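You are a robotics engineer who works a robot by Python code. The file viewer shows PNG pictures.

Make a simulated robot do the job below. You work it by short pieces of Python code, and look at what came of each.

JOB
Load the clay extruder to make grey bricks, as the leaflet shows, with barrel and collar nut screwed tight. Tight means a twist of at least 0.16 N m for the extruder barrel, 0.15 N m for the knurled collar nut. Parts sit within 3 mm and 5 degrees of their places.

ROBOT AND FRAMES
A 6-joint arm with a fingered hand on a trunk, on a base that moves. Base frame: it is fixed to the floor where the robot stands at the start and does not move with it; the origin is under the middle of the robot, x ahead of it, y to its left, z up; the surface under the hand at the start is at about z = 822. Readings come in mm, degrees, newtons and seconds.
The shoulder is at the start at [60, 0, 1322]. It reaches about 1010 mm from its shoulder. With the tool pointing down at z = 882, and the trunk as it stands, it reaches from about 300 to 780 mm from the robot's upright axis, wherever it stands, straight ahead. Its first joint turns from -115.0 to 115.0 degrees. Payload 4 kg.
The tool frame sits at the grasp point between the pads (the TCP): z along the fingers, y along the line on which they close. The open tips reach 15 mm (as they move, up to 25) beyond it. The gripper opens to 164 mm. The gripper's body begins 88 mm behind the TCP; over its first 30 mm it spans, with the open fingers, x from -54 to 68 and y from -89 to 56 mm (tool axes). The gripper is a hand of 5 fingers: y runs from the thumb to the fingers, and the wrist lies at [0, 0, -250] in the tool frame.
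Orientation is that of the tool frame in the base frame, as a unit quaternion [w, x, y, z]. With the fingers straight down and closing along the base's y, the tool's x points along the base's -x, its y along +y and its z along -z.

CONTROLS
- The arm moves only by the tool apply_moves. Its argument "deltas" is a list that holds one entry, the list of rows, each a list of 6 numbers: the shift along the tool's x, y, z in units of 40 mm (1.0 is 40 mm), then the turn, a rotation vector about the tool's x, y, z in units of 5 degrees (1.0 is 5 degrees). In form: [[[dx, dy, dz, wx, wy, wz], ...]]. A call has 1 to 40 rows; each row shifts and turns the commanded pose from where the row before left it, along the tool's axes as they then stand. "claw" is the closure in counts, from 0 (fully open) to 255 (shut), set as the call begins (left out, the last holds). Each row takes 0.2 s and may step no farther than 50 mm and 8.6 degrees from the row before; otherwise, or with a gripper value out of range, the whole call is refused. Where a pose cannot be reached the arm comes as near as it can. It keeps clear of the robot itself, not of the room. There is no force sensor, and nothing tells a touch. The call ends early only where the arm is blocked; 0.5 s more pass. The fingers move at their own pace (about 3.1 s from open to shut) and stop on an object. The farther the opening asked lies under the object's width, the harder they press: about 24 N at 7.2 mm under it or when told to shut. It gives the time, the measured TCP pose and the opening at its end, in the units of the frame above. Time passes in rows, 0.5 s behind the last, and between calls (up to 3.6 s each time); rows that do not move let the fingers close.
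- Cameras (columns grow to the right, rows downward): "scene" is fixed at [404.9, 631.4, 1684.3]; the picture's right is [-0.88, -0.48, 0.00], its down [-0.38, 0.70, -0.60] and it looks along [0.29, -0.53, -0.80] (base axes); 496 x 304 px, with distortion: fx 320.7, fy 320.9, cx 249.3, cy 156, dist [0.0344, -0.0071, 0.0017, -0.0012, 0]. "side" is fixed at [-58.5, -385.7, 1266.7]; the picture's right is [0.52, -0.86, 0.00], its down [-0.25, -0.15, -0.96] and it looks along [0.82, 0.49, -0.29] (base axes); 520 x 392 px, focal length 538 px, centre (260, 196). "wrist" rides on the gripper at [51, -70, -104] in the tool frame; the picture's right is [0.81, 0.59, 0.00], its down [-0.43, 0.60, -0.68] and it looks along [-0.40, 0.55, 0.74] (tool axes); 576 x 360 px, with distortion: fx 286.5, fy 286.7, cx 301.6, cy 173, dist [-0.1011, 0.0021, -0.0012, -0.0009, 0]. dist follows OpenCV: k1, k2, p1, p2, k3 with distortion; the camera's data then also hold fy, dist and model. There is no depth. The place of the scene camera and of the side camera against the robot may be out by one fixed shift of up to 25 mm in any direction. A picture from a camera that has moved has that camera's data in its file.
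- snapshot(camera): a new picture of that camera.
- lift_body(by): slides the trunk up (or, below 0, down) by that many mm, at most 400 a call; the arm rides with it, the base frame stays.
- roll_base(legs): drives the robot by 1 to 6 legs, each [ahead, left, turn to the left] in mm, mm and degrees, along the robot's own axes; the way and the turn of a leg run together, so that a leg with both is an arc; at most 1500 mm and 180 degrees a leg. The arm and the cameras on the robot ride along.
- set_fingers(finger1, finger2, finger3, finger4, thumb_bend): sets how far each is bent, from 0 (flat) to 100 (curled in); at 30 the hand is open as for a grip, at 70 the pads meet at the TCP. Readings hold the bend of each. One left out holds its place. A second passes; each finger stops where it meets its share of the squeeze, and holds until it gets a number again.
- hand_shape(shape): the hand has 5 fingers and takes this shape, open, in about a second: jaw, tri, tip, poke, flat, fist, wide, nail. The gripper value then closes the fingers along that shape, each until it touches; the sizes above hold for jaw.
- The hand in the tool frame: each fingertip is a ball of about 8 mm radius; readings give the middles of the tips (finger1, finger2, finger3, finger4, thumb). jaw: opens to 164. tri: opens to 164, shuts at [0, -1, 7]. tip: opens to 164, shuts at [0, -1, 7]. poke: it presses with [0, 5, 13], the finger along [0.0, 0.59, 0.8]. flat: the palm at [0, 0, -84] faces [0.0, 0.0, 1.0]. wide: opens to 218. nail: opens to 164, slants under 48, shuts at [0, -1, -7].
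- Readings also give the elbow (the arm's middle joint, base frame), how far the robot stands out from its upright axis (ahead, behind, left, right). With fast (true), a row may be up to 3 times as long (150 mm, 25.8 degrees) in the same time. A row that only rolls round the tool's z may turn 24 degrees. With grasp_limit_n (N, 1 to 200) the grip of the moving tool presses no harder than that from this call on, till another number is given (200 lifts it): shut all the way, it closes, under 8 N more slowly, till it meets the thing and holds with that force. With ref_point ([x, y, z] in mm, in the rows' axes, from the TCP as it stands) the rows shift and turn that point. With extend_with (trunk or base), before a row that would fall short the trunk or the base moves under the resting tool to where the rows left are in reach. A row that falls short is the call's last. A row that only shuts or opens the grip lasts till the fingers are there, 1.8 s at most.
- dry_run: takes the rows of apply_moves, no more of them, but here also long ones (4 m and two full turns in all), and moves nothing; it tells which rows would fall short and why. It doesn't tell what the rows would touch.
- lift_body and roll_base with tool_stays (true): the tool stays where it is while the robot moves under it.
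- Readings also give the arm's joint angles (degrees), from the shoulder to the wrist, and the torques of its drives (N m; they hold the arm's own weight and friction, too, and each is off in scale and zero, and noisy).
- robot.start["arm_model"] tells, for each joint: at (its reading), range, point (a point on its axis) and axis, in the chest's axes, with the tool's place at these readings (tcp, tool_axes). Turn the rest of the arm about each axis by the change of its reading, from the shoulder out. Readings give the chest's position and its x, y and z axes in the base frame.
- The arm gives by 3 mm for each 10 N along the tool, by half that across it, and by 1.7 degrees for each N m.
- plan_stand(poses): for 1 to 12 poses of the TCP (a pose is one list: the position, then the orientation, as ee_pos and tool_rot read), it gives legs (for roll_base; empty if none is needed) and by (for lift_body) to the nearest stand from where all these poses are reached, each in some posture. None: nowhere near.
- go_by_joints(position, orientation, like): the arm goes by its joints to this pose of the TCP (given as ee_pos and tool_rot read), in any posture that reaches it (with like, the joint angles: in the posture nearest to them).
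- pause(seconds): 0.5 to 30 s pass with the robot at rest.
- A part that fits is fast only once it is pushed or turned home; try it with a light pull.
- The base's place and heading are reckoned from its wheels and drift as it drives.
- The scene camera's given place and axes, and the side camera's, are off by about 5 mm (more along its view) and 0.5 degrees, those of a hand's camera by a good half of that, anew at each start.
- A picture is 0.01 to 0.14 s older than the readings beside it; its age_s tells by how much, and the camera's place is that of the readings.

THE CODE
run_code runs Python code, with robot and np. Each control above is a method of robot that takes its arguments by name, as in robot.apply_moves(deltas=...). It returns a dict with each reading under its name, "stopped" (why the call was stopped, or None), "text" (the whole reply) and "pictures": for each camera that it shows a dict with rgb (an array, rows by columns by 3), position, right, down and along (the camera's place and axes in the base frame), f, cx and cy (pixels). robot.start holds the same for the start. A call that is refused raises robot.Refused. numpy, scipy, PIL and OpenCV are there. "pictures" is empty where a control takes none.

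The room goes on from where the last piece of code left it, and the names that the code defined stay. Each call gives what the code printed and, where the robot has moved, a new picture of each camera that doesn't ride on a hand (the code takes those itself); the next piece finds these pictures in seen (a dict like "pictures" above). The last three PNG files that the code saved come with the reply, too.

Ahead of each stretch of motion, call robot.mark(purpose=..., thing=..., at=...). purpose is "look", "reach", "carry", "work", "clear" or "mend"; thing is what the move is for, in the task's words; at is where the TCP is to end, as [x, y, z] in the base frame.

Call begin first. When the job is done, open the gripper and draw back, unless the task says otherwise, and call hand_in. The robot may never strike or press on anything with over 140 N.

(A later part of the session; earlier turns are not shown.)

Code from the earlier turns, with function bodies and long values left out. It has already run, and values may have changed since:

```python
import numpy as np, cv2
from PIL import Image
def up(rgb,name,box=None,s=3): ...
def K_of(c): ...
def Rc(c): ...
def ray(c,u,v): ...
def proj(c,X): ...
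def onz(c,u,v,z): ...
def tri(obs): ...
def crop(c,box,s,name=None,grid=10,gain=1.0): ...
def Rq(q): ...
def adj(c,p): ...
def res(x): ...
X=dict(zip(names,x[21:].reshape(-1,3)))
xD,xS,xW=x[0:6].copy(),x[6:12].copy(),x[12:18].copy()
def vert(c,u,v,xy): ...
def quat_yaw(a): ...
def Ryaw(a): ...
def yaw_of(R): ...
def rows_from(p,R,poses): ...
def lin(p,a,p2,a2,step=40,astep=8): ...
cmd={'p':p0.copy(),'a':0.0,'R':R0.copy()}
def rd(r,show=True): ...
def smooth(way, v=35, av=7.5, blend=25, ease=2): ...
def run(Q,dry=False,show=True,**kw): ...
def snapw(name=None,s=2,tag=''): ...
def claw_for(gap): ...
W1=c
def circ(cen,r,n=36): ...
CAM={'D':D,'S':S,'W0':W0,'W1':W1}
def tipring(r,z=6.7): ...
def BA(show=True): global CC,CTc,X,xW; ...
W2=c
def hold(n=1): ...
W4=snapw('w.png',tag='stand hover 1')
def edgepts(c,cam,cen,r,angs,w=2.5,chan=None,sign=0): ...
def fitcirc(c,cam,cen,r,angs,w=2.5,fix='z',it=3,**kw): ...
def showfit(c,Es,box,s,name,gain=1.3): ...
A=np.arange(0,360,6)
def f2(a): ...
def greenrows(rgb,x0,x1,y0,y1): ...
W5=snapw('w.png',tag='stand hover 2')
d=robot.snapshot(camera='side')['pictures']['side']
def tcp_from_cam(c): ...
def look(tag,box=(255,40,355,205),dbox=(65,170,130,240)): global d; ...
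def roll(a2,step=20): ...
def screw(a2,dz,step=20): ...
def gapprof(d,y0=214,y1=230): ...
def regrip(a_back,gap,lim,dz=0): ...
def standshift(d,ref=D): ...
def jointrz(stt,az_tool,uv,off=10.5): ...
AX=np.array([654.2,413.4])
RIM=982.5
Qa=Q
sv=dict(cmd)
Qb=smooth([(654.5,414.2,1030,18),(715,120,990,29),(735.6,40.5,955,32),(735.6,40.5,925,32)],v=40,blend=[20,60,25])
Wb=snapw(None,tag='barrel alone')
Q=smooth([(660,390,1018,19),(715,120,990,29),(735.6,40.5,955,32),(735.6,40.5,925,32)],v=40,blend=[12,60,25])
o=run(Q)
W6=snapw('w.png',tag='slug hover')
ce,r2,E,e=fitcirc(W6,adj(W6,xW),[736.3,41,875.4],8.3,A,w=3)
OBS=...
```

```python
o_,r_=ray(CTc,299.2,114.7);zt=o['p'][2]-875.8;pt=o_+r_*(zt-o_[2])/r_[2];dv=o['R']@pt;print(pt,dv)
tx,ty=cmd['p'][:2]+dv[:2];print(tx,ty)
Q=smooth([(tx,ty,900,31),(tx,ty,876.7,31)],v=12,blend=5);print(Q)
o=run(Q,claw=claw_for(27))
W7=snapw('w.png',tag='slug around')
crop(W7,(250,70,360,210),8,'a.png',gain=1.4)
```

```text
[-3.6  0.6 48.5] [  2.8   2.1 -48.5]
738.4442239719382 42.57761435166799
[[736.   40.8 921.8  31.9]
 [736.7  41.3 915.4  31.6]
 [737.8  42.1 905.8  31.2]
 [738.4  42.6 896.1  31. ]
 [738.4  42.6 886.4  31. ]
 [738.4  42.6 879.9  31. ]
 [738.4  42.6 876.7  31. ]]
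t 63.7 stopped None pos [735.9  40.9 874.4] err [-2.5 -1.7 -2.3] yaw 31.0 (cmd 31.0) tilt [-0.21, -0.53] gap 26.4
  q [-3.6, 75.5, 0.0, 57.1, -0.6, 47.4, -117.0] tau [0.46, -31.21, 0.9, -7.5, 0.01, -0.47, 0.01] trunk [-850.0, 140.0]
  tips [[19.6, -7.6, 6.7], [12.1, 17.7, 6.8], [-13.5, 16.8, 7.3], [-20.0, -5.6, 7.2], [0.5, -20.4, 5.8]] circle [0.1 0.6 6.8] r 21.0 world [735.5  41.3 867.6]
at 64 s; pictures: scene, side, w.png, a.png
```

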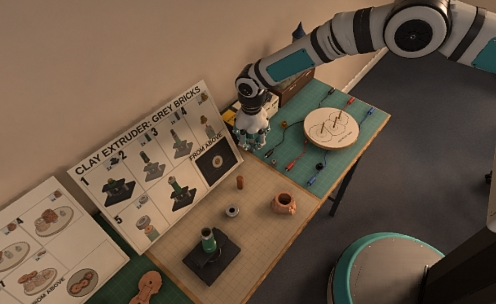

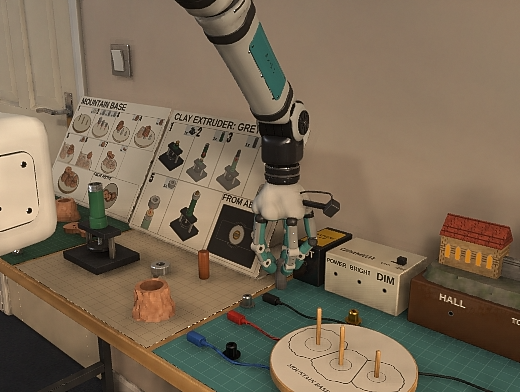

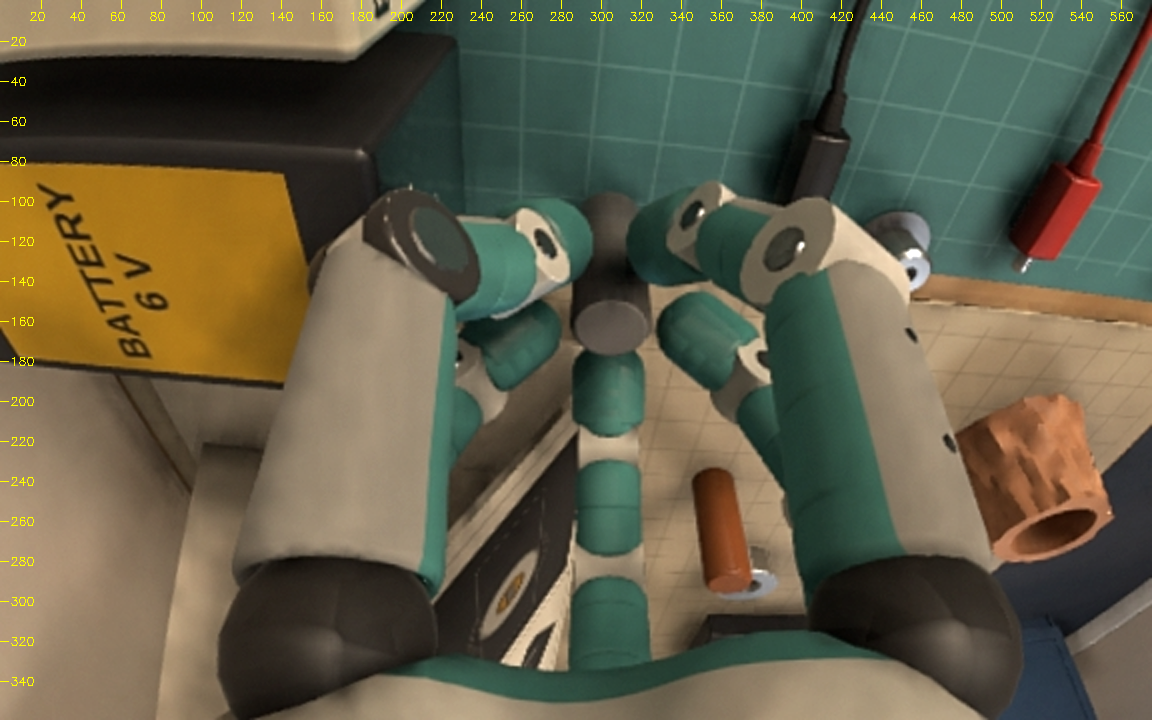

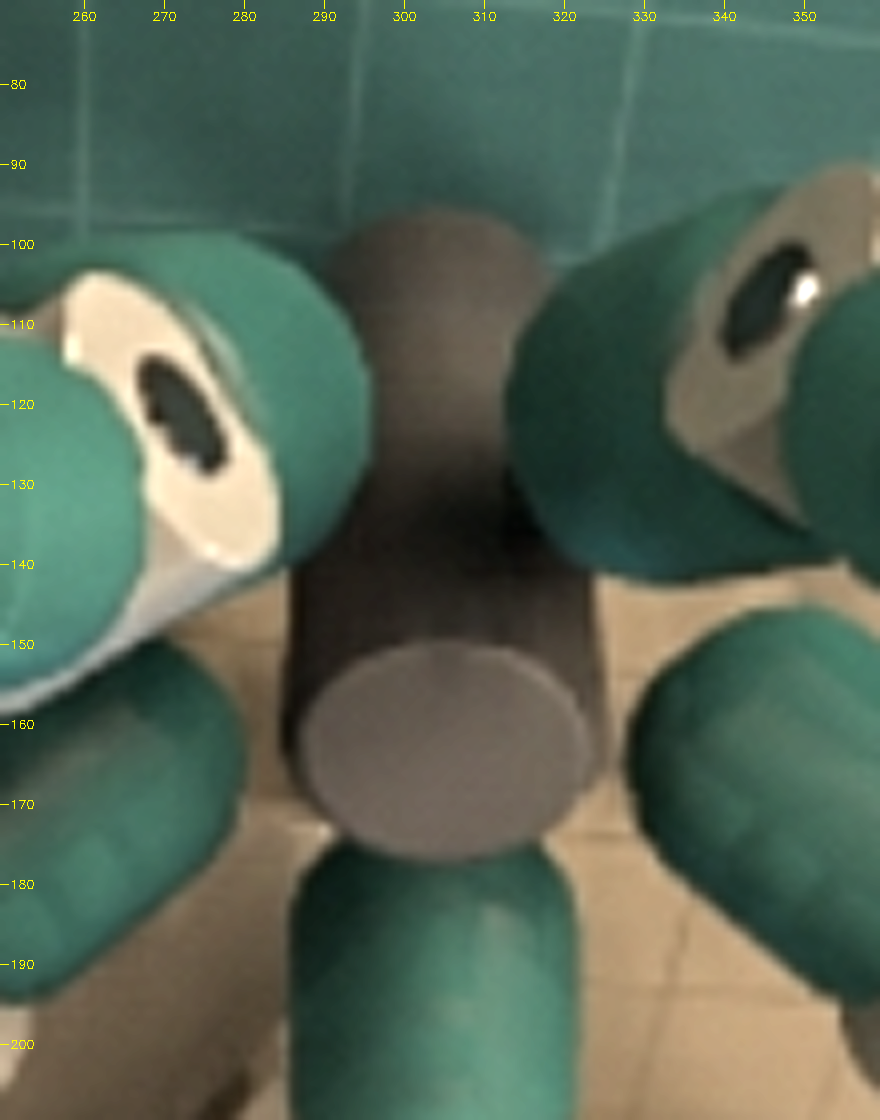

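```python
o=run(hold(1),claw=255,grasp_limit_n=8)
W8=snapw('w.png',tag='slug held')
crop(W8,(250,70,360,210),8,'a.png',gain=1.4)
for Wk in (W7,W8):
    ce,r2,E,e=fitcirc(Wk,CTc,[0.5,0,-1.2],8.5,A,w=2.5);print('top',f2(ce),f2(r2),f2(e))
    ce,r2,E,e=fitcirc(Wk,CTc,[0.5,0,50.5],9,np.arange(-54-45,-54+46,5),w=3,fix='zr');print('foot',f2(ce),f2(r2),f2(e))
```

```text
t 65.0 stopped None pos [735.8  41.7 876.4] err [-2.6 -0.9 -0.3] yaw 31.0 (cmd 31.0) tilt [0.01, -0.47] gap 16.8
  q [-3.6, 75.4, 0.0, 57.2, -0.6, 47.3, -117.0] tau [0.41, -30.81, 1.37, -7.94, 0.0, -0.33, 0.05] trunk [-850.0, 140.0]
  tips [[15.0, -5.4, 7.3], [9.6, 13.0, 6.5], [-9.0, 13.1, 6.1], [-14.6, -5.3, 6.3], [0.2, -14.6, 5.6]] circle [0.2 0.6 6.4] r 15.6 world [735.3  42.1 870. ]
top [0.58, 0.22, -1.2] 8.83 0.27
foot [0.68, -0.17, 50.5] 9 0.18
top [0.65, 0.45, -1.2] 8.83 0.23
foot [0.16, -0.52, 50.5] 9 0.14
at 65 s; pictures: scene, side, w.png, a.png
```

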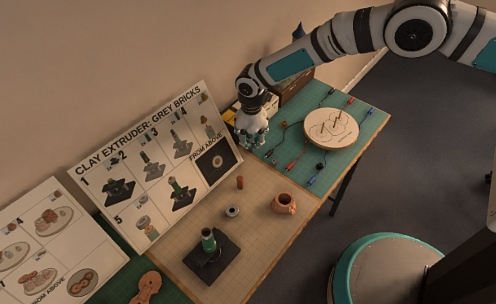

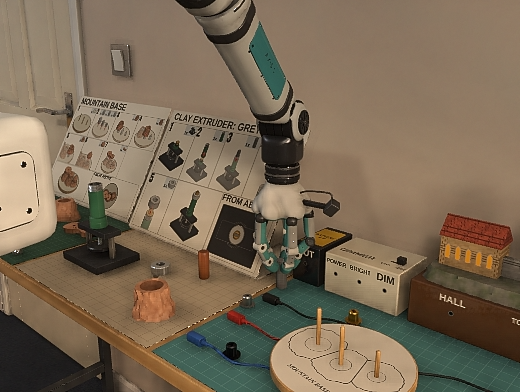

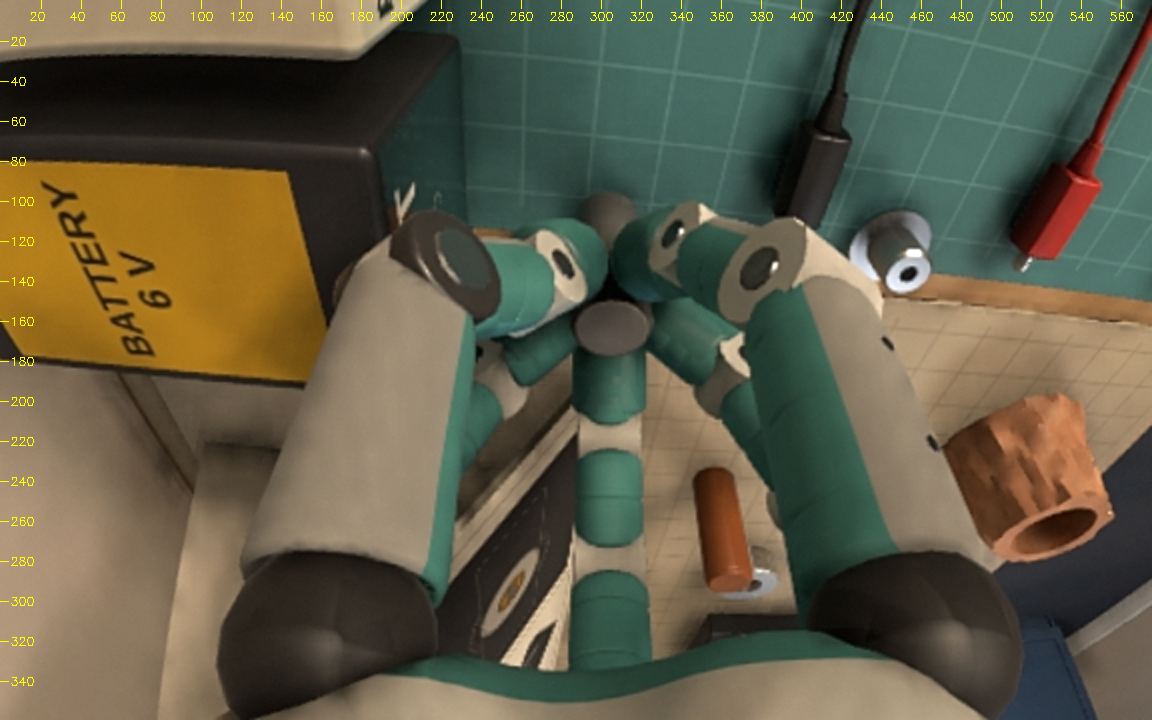

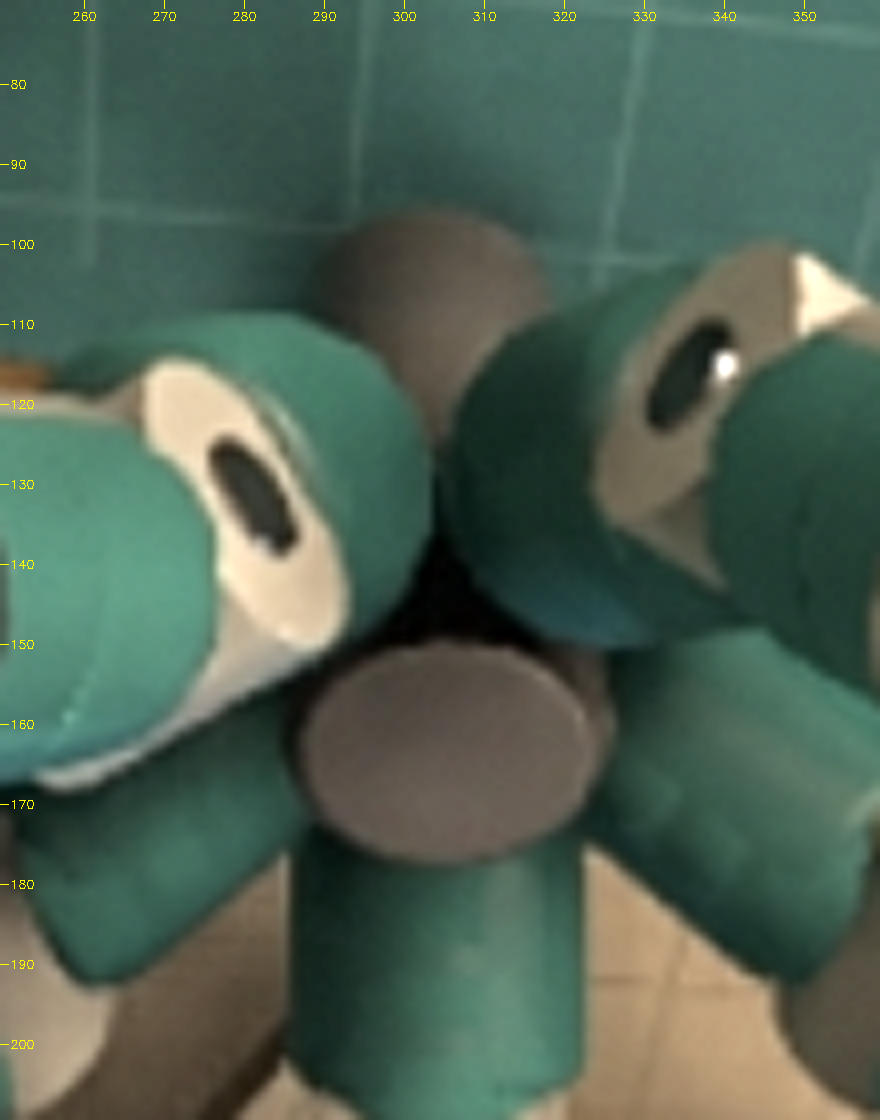

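```python
robot.mark(purpose='carry',thing='grey clay slug',at=[654.5,414.2,1000])
Q=smooth([(tx,ty,960,31),(705,170,1045,31),(660,385,1070,31),(654.5,414.2,1068,31),(654.5,414.2,1047,31)],v=38,blend=[35,70,15,10]);print(Q,run(Q,dry=True))
o=run(Q)
W9=look('slug over barrel',box=(255,40,355,195),dbox=(65,135,130,215))
ce,r2,E,e=fitcirc(W9,CTc,[0.5,0,-1.2],8.5,A,w=2.5);print('top',f2(ce),f2(r2),f2(e))
ce,r2,E,e=fitcirc(W9,CTc,[0.5,0,50.5],9,np.arange(-54-45,-54+46,5),w=3,fix='zr');print('foot',f2(ce),f2(r2),f2(e))
```

```text
[[ 738.4   42.6  888.6   31. ]
 [ 738.4   42.6  912.4   31. ]
 [ 737.5   46.1  947.8   31. ]
 [ 732.1   66.7  975.8   31. ]
 [ 724.5   95.6  995.4   31. ]
 [ 716.9  124.9 1014.4   31. ]
 [ 709.2  155.8 1030.6   31. ]
 [ 701.6  188.5 1042.7   31. ]
 [ 694.1  222.5 1050.6   31. ]
 [ 686.8  257.2 1055.1   31. ]
 [ 679.5  291.9 1059.2   31. ]
 [ 672.2  326.7 1063.2   31. ]
 [ 664.9  361.4 1067.3   31. ]
 [ 657.9  396.3 1069.2   31. ]
 [ 654.5  414.2 1058.9   31. ]
 [ 654.5  414.2 1047.    31. ]] every row is in reach
fingertips at the last pose, as now bent (base frame): [[643.0, 402.0, 1039.0], [638.0, 420.0, 1038.0], [655.0, 430.0, 1040.0], [669.0, 417.0, 1040.0], [661.0, 401.0, 1040.0]]
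t 68.7 stopped None pos [ 653.8  415.1 1046.4] err [-0.7  0.9 -0.6] yaw 31.0 (cmd 31.0) tilt [-0.08, -0.14] gap 16.0
  q [-34.9, 65.5, 0.0, 49.3, 0.0, 65.2, -86.1] tau [1.25, -31.54, 0.67, -8.31, 0.14, -0.32, -0.03] trunk [-850.0, 140.0]
  tips [[15.0, -5.4, 7.3], [9.6, 13.2, 6.2], [-9.0, 13.1, 6.1], [-14.7, -4.5, 6.8], [1.0, -15.6, 6.0]] circle [0.3 0.3 6.5] r 15.8 world [ 653.4  415.2 1039.9]
  tcp by cam [ 653.7  414.1 1046.8] err [-0.8 -0.1 -0.2] yaw 31.00 [-0.15, -0.2]
top [0.3, 0.2, -1.2] 8.88 0.21
foot [0.49, -0.11, 50.5] 9 0.18
at 69 s; pictures: scene, side, look.png
```

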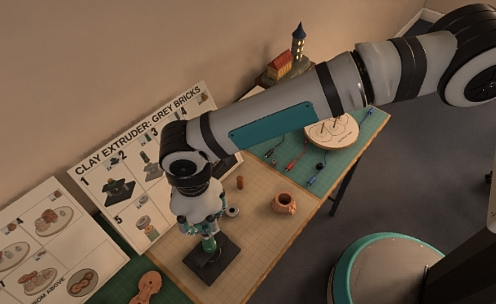

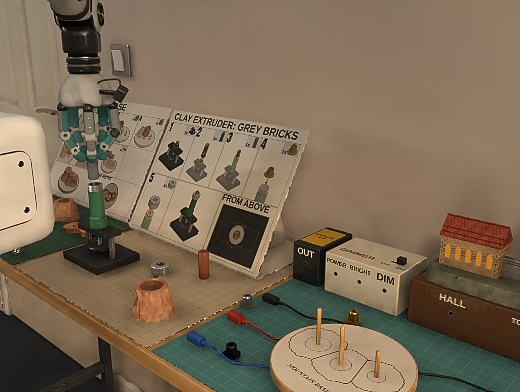

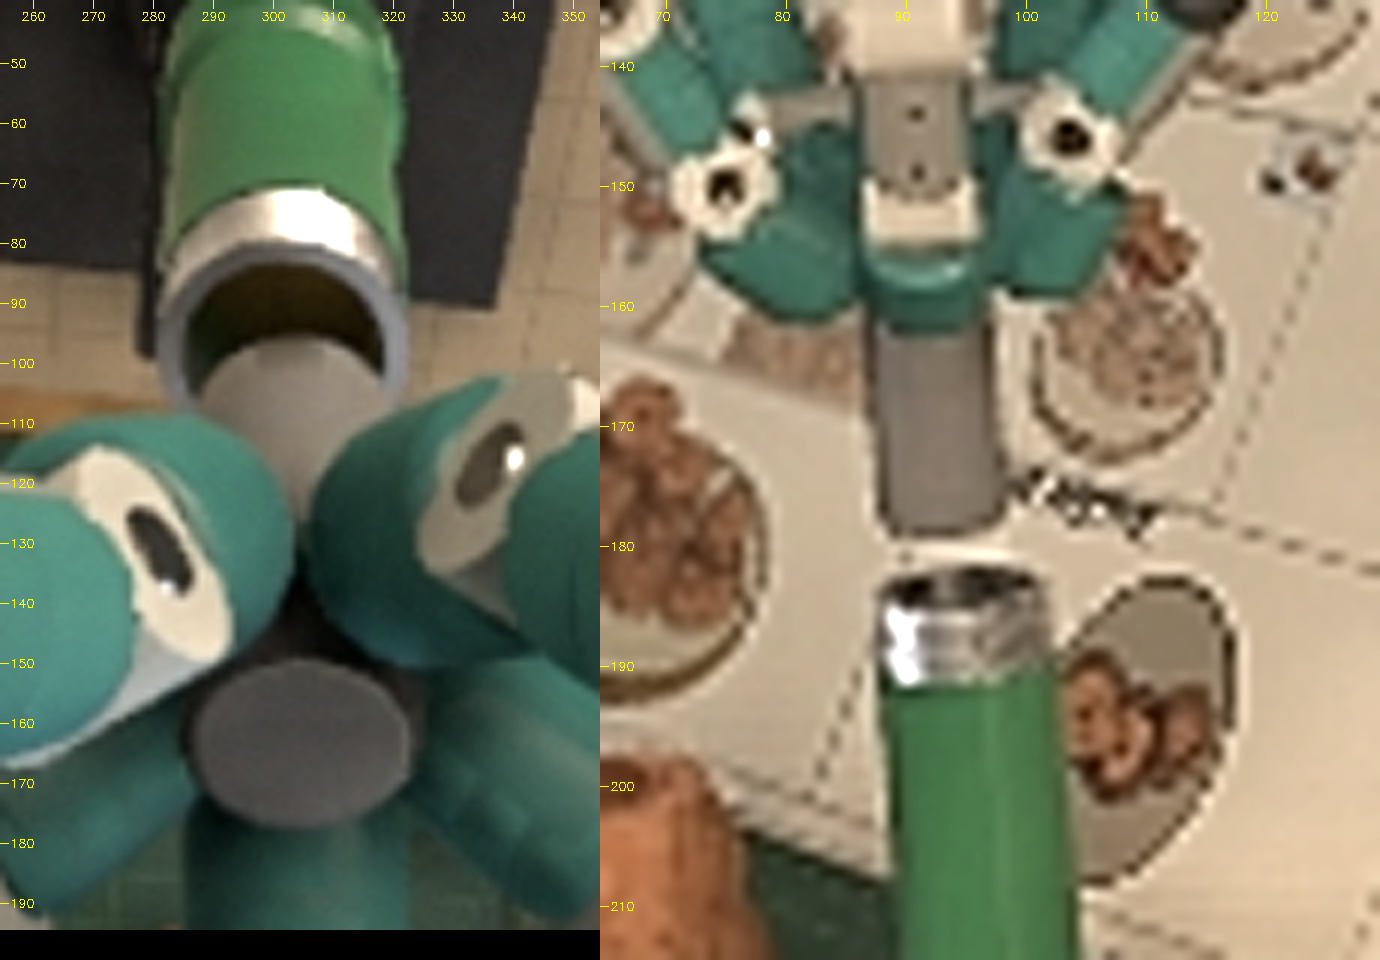

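```python
zt=1046.6-RIM
ce,r2,E,e=fitcirc(W9,CTc,[-1,0,zt],11,np.arange(-54-100,-54+101,5),w=3,fix='zr');print('rim in tool',f2(ce),f2(e),'world off',f2(o['R']@(ce-[0.45,-0.1,0])))
def edges_row(rgb,y,x0,x1):
    pr=rgb[y,x0:x1].astype(float);g=np.linalg.norm(np.diff(pr,axis=0),axis=1);m=len(g)//2;out=[]
    for sl in (slice(0,m),slice(m,None)):
        gg=g[sl];i=np.argmax(gg);a=max(i-1,0);b=min(i+2,len(gg));out.append(x0+(sl.start or 0)+.5+(gg[a:b]*np.arange(a,b)).sum()/gg[a:b].sum())
    return np.round([y,*out,np.mean(out)],2).tolist()
for y in (170,171,172,173,177): print(edges_row(d['rgb'],y,85,100))
print(greenrows(d['rgb'],85,109,194,206))
```

```text
rim in tool [-0.84, -0.41, 64.1] 0.1 world off [1.18, 0.24, -64.1]
[170.0, 86.71, 98.06, 92.39]
[171.0, 87.44, 98.08, 92.76]
[172.0, 87.48, 98.48, 92.98]
[173.0, 87.69, 98.19, 92.94]
[177.0, 87.6, 98.32, 92.96]
[(194, 95.41, 14.8, 29), (195, 95.52, 14.6, 29), (196, 95.63, 14.7, 29), (197, 95.72, 14.7, 29), (198, 95.79, 14.7, 29), (199, 96.0, 14.7, 30), (200, 96.1, 14.9, 30), (201, 96.21, 14.9, 30), (202, 96.26, 14.9, 30), (203, 96.36, 14.9, 31), (204, 96.49, 14.8, 31), (205, 96.55, 14.8, 30)]
at 69 s; pictures: none, as the robot has not moved
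```

```python
x_,y_=655.6,413.3
Q=np.array([[x_,y_,z,31] for z in (1044,1040,1036,1033,1030,1026,1022)])
o=run(Q)
c=look('slug entering',box=(255,40,355,195),dbox=(65,135,130,215))
ce,r2,E,e=fitcirc(c,CTc,[0.5,0,-1.2],8.5,A,w=2.5);print('top',f2(ce),f2(r2),f2(e))
```

```text
t 70.6 stopped None pos [ 654.4  414.5 1019.9] err [-1.2  1.2 -2.1] yaw 31.0 (cmd 31.0) tilt [-0.11, -0.03] gap 16.0
  q [-34.7, 68.1, 0.0, 48.4, 0.0, 63.5, -86.3] tau [1.13, -32.02, 1.0, -8.38, 0.1, -0.4, 0.05] trunk [-850.0, 140.0]
  tips [[15.0, -5.4, 7.3], [9.6, 13.2, 6.2], [-9.0, 13.1, 6.1], [-14.7, -4.5, 6.8], [1.0, -15.6, 6.0]] circle [0.3 0.3 6.5] r 15.8 world [ 653.9  414.6 1013.4]
  tcp by cam [ 654.5  413.3 1019.8] err [-1.1 -0.  -2.2] yaw 31.06 [-0.0, -0.16]
top [0.35, 0.17, -1.2] 8.86 0.22
at 71 s; pictures: scene, side, look.png
```

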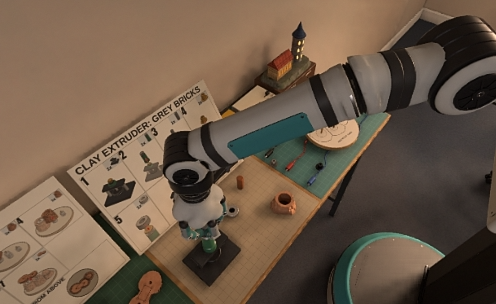

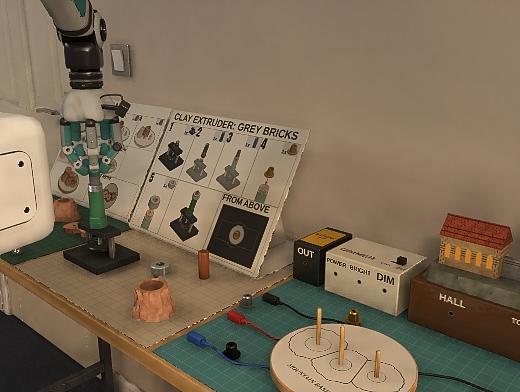

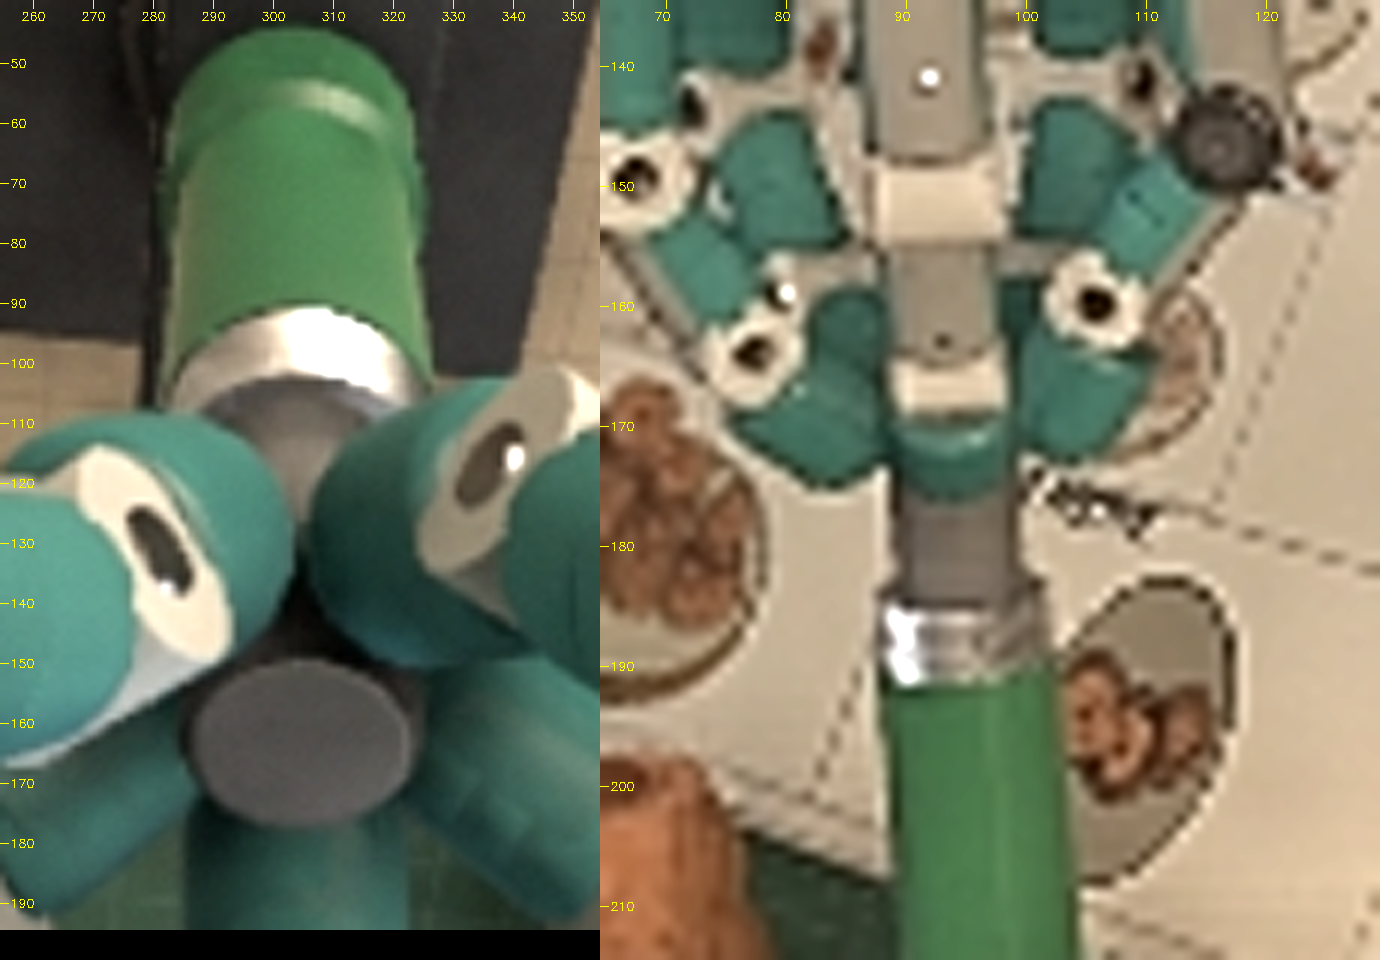

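```python
Q=np.array([[x_,y_,z,31] for z in (1017,1011,1005,1002,1000.5)])
o=run(Q)
robot.mark(purpose='clear',thing='grey clay slug',at=[655.6,413.3,1018])
Q=np.r_[hold(3),[[x_,y_,z,31] for z in (1005,1012,1018)]]
o=run(Q,claw=claw_for(44))
Wc=look('slug in',box=(255,40,355,195),dbox=(65,135,130,215))
# nozzle slot direction from the first hover picture
crop(W1,(288,128,318,158),28,'a.png',gain=1.6)
```

```text
t 71.8 stopped None pos [655.6 412.6 999. ] err [ 0.  -0.7 -1.5] yaw 31.0 (cmd 31.0) tilt [-0.11, -0.03] gap 16.0
  q [-34.7, 70.1, 0.0, 47.6, 0.0, 62.2, -86.3] tau [-0.2, -31.77, 0.79, -8.0, 0.02, -0.3, 0.08] trunk [-850.0, 140.0]
  tips [[15.0, -5.4, 7.3], [10.1, 13.0, 5.5], [-9.0, 13.1, 6.1], [-14.9, -5.4, 6.6], [0.7, -15.3, 5.7]] circle [0.2 0.4 6.2] r 15.9 world [655.2 412.9 992.8]
t 74.4 stopped None pos [ 653.3  414.8 1016.7] err [-2.3  1.5 -1.3] yaw 31.0 (cmd 31.0) tilt [-0.11, -0.03] gap 44.6
  q [-34.7, 68.2, 0.0, 48.7, 0.0, 63.1, -86.3] tau [0.24, -30.28, 0.63, -8.62, 0.01, -0.25, 0.04] trunk [-850.0, 140.0]
  tips [[29.0, -9.5, 6.9], [16.6, 24.1, 6.7], [-16.8, 23.9, 5.7], [-28.3, -9.6, 7.2], [-1.1, -29.7, 5.7]] circle [ 0.3 -0.4  6.4] r 29.7 world [ 653.3  414.3 1010.3]
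  tcp by cam [ 655.2  413.6 1017. ] err [-0.4  0.3 -1. ] yaw 30.98 [0.01, -0.1]
at 74 s; pictures: scene, side, look.png, a.png
```

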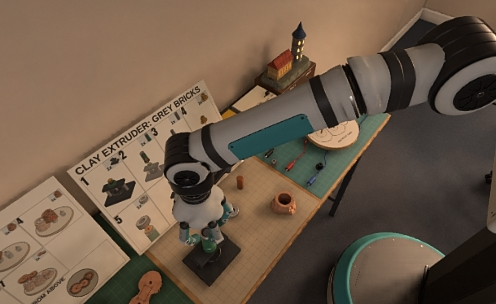

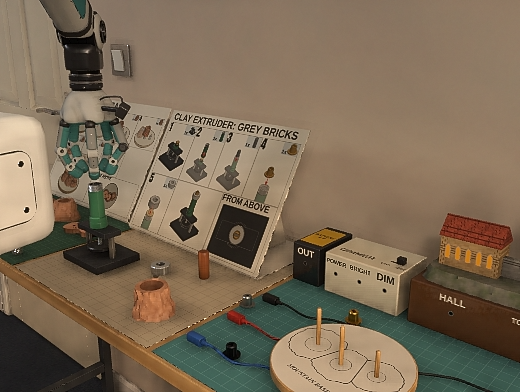

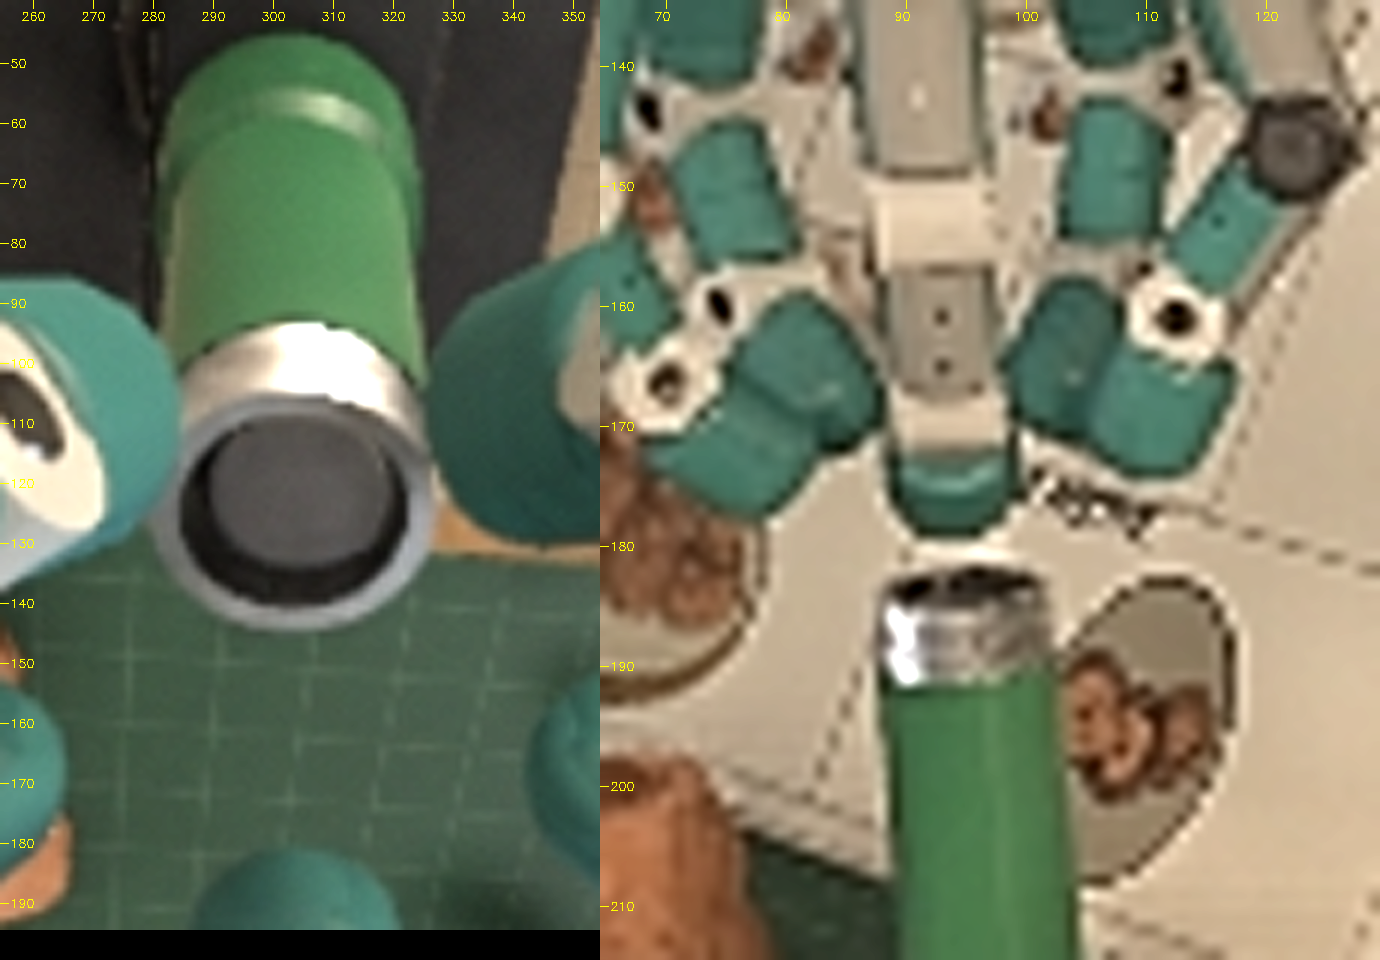

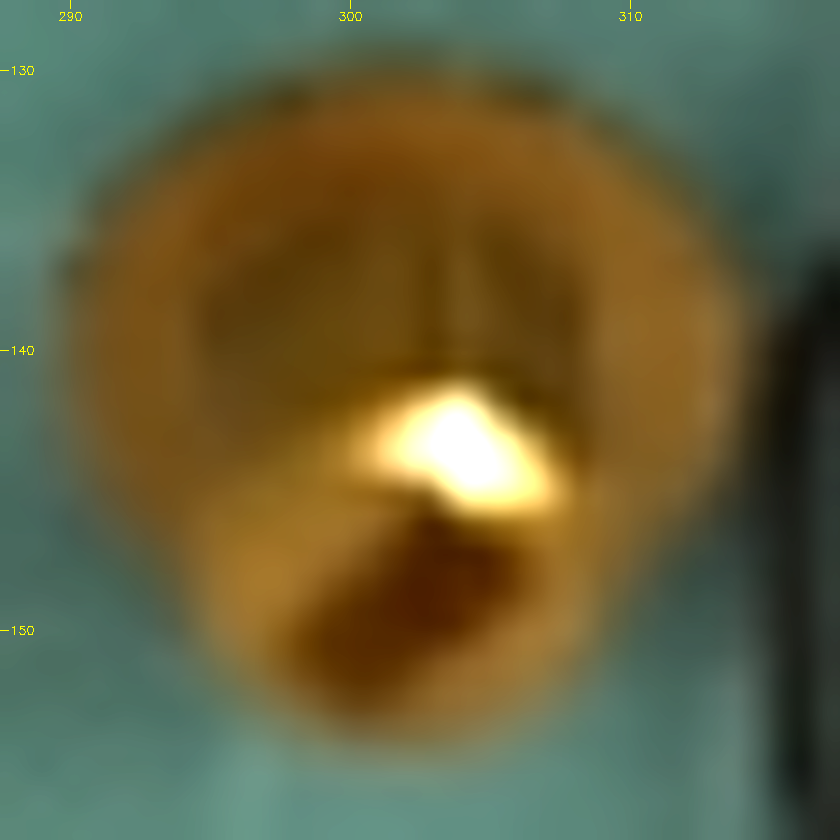

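```python
a=onz(CC['W1'],298.7,152,842.4);b=onz(CC['W1'],305.5,146.8,842.4);print(a,b,np.degrees(np.arctan2(*(b-a)[[1,0]])))
Dc=CC['D'];Sc=CC['S']
BR=X['leafcorner'];BL=tri([(Dc,129,224),(Sc,139.5,255)])[0];TR=tri([(Dc,310.5,129.5),(Sc,202.5,79)])[0]
eu=(BR-BL)/np.linalg.norm(BR-BL);ev=BR-TR;ev-=eu*(ev@eu);ev/=np.linalg.norm(ev)
print('leaflet dir',np.degrees(np.arctan2(-eu[1],-eu[0])))
def rect(c,rgb,u0,u1,v0,v1,s):
    U,V=np.meshgrid(np.arange(u0,u1,1/s),np.arange(v0,v1,1/s));Pw=BR+U[...,None]*eu+V[...,None]*ev
    p=proj(c,Pw.reshape(-1,3)).reshape(*U.shape,2).astype(np.float32)
    return np.clip(cv2.remap(rgb,p[...,0],p[...,1],cv2.INTER_CUBIC)*1.4,0,255).astype(np.uint8)
ims=[rect(Dc,d['rgb'],-150,0,-150,0,3.5),rect(CC['W6'],W6['rgb'],-150,0,-150,0,3.5),rect(adj(W8,xW),W8['rgb'],-150,0,-150,0,3.5)]
Image.fromarray(np.hstack(ims)).save('a.png')
Image.fromarray(rect(Dc,d['rgb'],-425,5,-305,5,3)).save('b.png')
print('stand plate', [onz(adj(W5,xW),*u,898) for u in [(234.5,61.5),(367,46)]])
```

```text
[ 691.5 -112.7  842.4] [ 683.7 -118.9  842.4] -141.56513510779044
leaflet dir 77.7409968537445
stand plate [array([681.7, 456.4, 898. ]), array([663.1, 361.7, 898. ])]
at 74 s; pictures: a.png, b.png
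```

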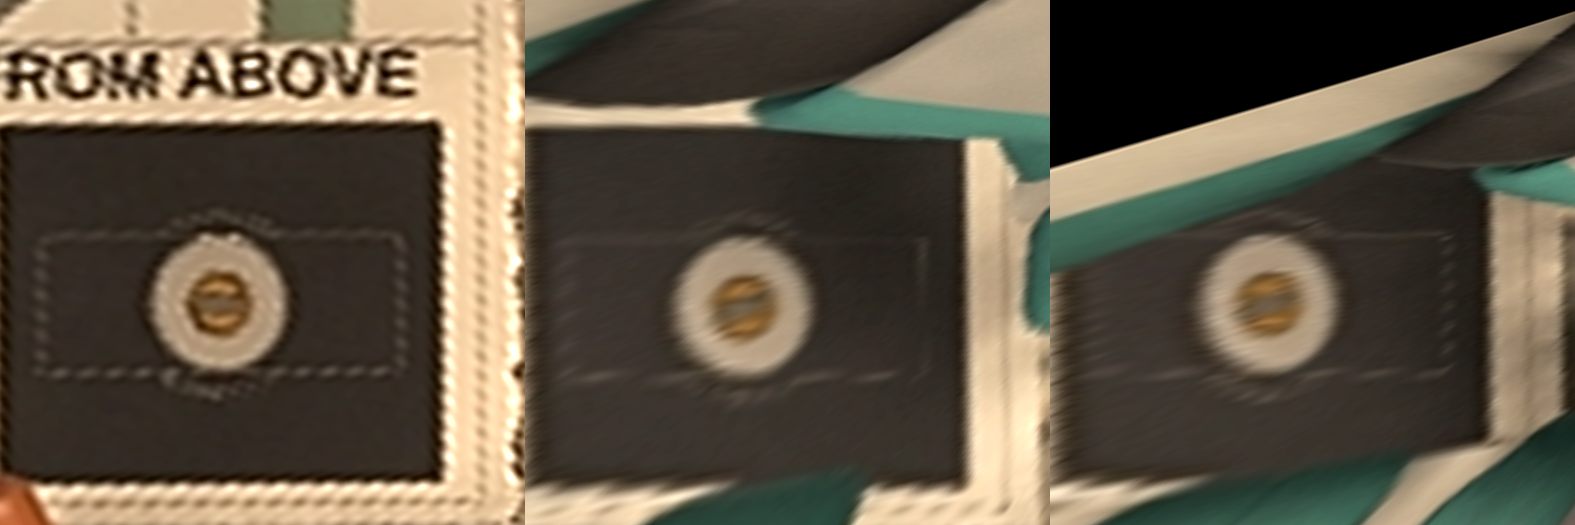

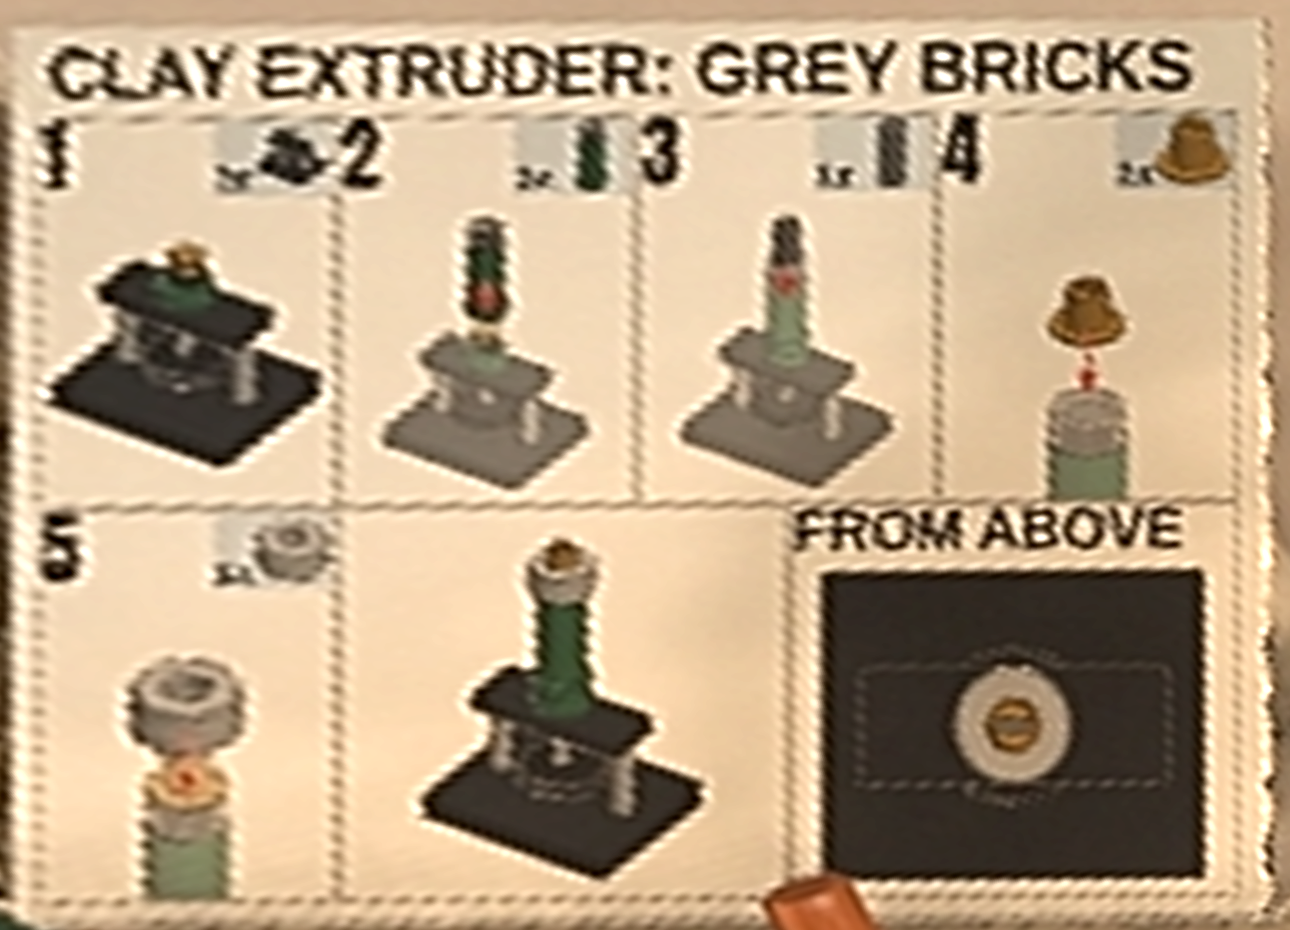

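```python
robot.mark(purpose='reach',thing='brass nozzle',at=[687.6,-115.7,843])
Q=smooth([(659,370,1020,32),(684,-60,955,43),(688,-115,935,44),(688,-115,893,44)],v=42,blend=[15,40,20]);print(Q,run(Q,dry=True))
o=run(Q)
W10=snapw('w.png',tag='nozzle hover')
crop(W10,(270,70,340,140),14,'a.png',gain=1.5)
```

```text
[[ 656.7  399.7 1018.6   31.3]
 [ 658.8  372.4 1019.4   32. ]
 [ 661.2  331.8 1014.2   33. ]
 [ 663.6  291.3 1008.1   34. ]
 [ 665.9  250.7 1002.    35.1]
 [ 668.3  210.2  995.8   36.1]
 [ 670.6  169.7  989.7   37.1]
 [ 673.   129.2  983.6   38.2]
 [ 675.4   88.7  977.5   39.2]
 [ 677.7   48.1  971.3   40.2]
 [ 680.1    7.6  965.2   41.3]
 [ 682.4  -32.9  958.9   42.3]
 [ 685.   -72.8  949.8   43.2]
 [ 687.6 -109.4  932.8   43.9]
 [ 688.  -115.   906.7   44. ]
 [ 688.  -115.   893.    44. ]] every row is in reach
fingertips at the last pose, as now bent (base frame): [[672.0, -142.0, 887.0], [657.0, -110.0, 887.0], [682.0, -87.0, 887.0], [713.0, -103.0, 887.0], [707.0, -137.0, 887.0]]
t 78.1 stopped None pos [ 686.4 -115.   894.2] err [-1.6  0.   1.2] yaw 43.9 (cmd 44.0) tilt [-0.13, -0.3] gap 44.6
  q [10.5, 66.8, 0.0, 72.1, -0.4, 41.0, -143.9] tau [-0.07, -29.51, 0.89, -6.74, -0.1, -0.47, 0.09] trunk [-850.0, 140.0]
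  tips [[29.0, -9.5, 6.9], [16.6, 24.1, 6.7], [-16.8, 23.9, 5.7], [-28.3, -9.6, 7.2], [-1.1, -29.7, 5.7]] circle [ 0.3 -0.4  6.4] r 29.7 world [ 686.5 -115.5  887.8]
at 78 s; pictures: scene, side, w.png, a.png
```

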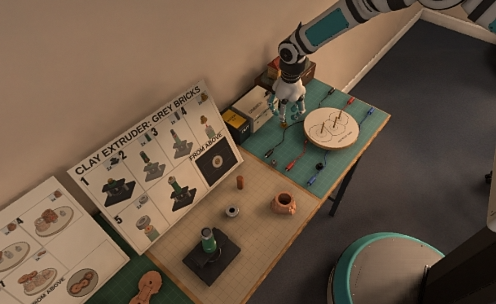

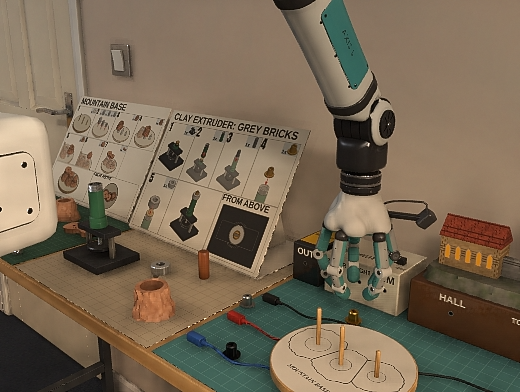

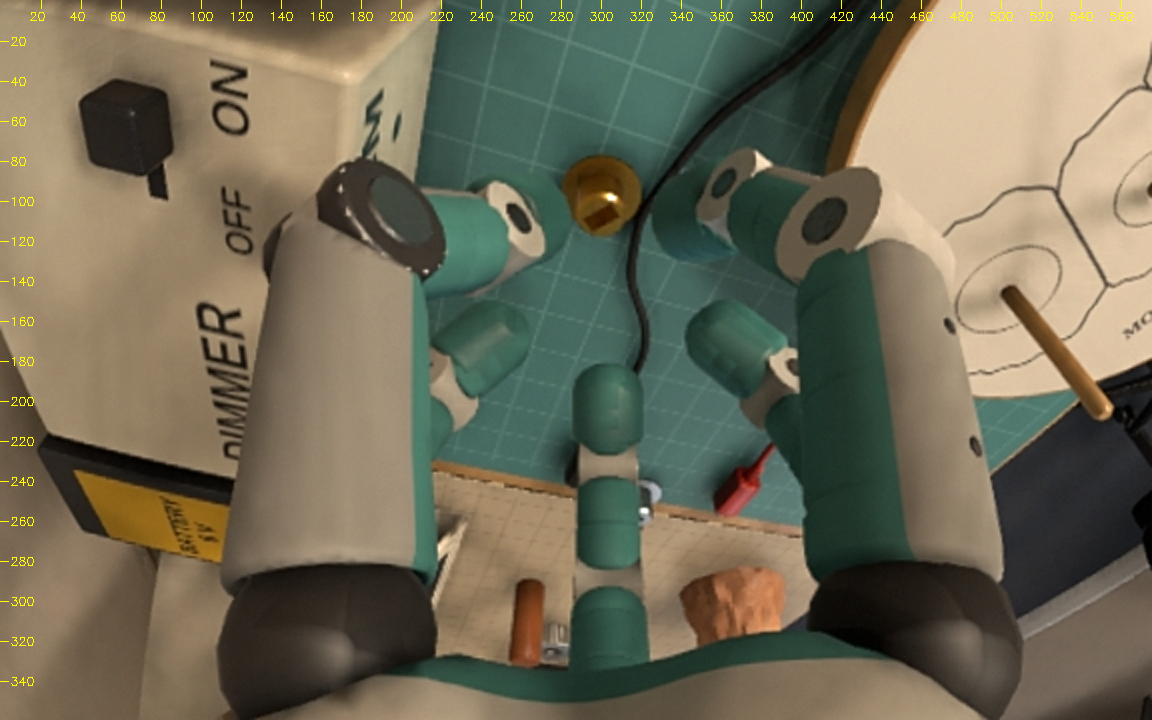

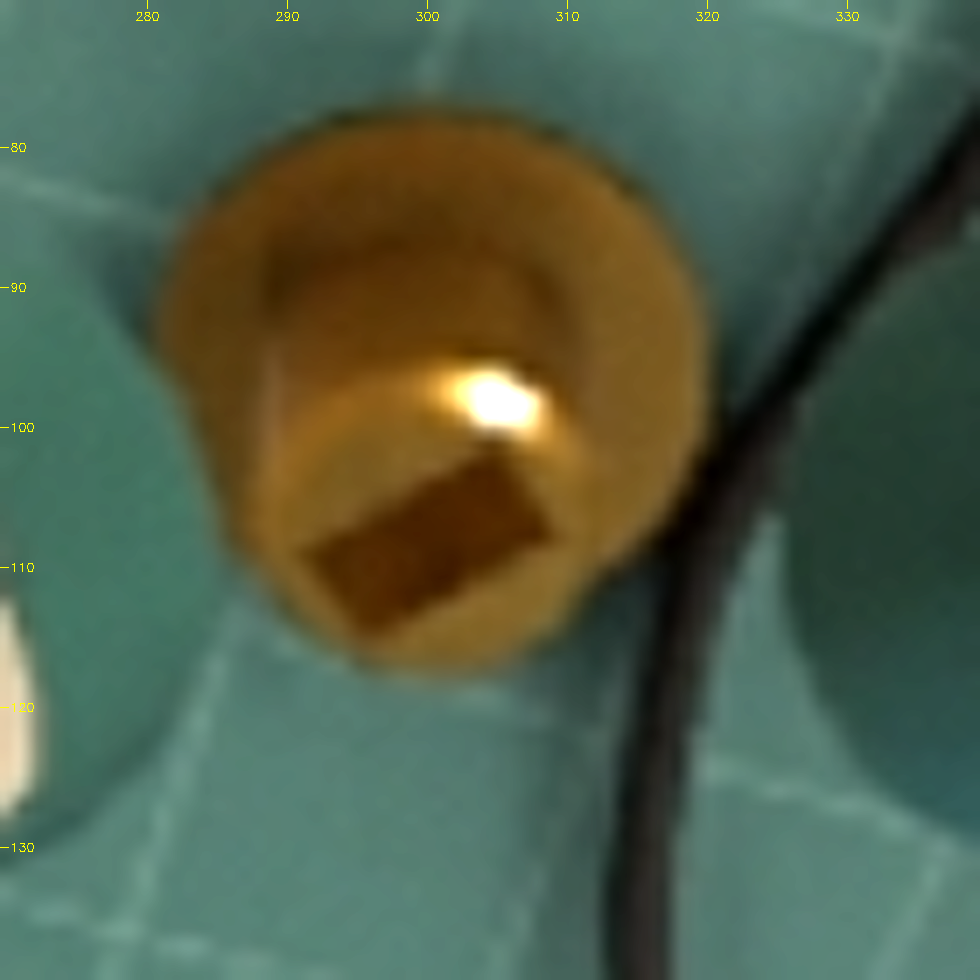

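```python
CAM['W10']=W10
OBS+=[('brass','W10',(300.15,108.4),.3),('peg1b','W10',(504,145),.7),('peg1t','W10',(551,205),1.0),('collar','W6',(361.9,256.3),.4),('orange','W6',(351.5,243.3),.5)]
BA(show=False);print(X['brass'],X['collar'],X['orange'])
cs=[onz(CC['W10'],*u,X['brass'][2]) for u in [(290.9,109.1),(305,101.3),(309.1,107.9),(295.6,115.4)]]
v=cs[0]-cs[1]+cs[3]-cs[2];print('slot',np.degrees(np.arctan2(v[1],v[0])),np.linalg.norm(v)/2)
pc,Rt=tcp_from_cam(W10);print(pc)
zt=(pc[2]+o['p'][2])/2-X['brass'][2]
o_,r_=ray(CTc,300.15,108.4);pt=o_+r_*(zt-o_[2])/r_[2];dv=o['R']@pt;print(pt,dv)
ce,r2,E,e=fitcirc(W10,CTc,[pt[0],pt[1],zt+17.5],13.3,np.r_[np.arange(-54-75,-54+110,5)],w=3);print('flange',f2(ce),f2(r2),f2(e))
```

```text
cost 25.7 xW [-1.32, -0.57, -3.52, 0.02, -0.2, 0.02] sd [0.57, 0.51, 0.79, 0.15, 0.16, 0.14]
[ 688.  -115.5  841.7] [674.4 273.1 837.1] [696.5 185.2 874.9]
slot 39.842629273390536 10.208149459364598
[ 686.8 -116.2  894.6]
[-2.  -0.6 52.7] [  1.7   0.6 -52.7]
flange [-2.25, -0.32, 70.23] 13.48 0.22
at 78 s; pictures: none, as the robot has not moved
```

```python
tx,ty=689.7,-114.4
Q=smooth([(tx,ty,868,44),(tx,ty,843.2,44)],v=13,blend=5)
o=run(Q,claw=claw_for(28))
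W11=snapw('w.png',tag='nozzle around')
crop(W11,(260,100,350,190),11,'a.png',gain=1.5)
print(tcp_from_cam(W11)[0])
```

```text
t 79.8 stopped None pos [ 688.3 -115.   845.6] err [-1.4 -0.6  2.4] yaw 43.8 (cmd 44.0) tilt [0.19, -0.17] gap 28.0
  q [10.4, 73.5, 0.0, 67.2, -0.1, 39.0, -144.1] tau [0.61, -29.24, 1.27, -7.2, 0.03, -0.38, -0.07] trunk [-850.0, 140.0]
  tips [[21.1, -7.2, 7.6], [13.7, 16.4, 5.6], [-12.8, 16.7, 7.0], [-21.2, -7.1, 6.8], [0.6, -21.8, 6.8]] circle [ 0.  -0.5  6.8] r 21.8 world [ 688.7 -115.4  838.8]
[ 688.2 -115.4  844.7]
at 80 s; pictures: scene, side, w.png, a.png
```

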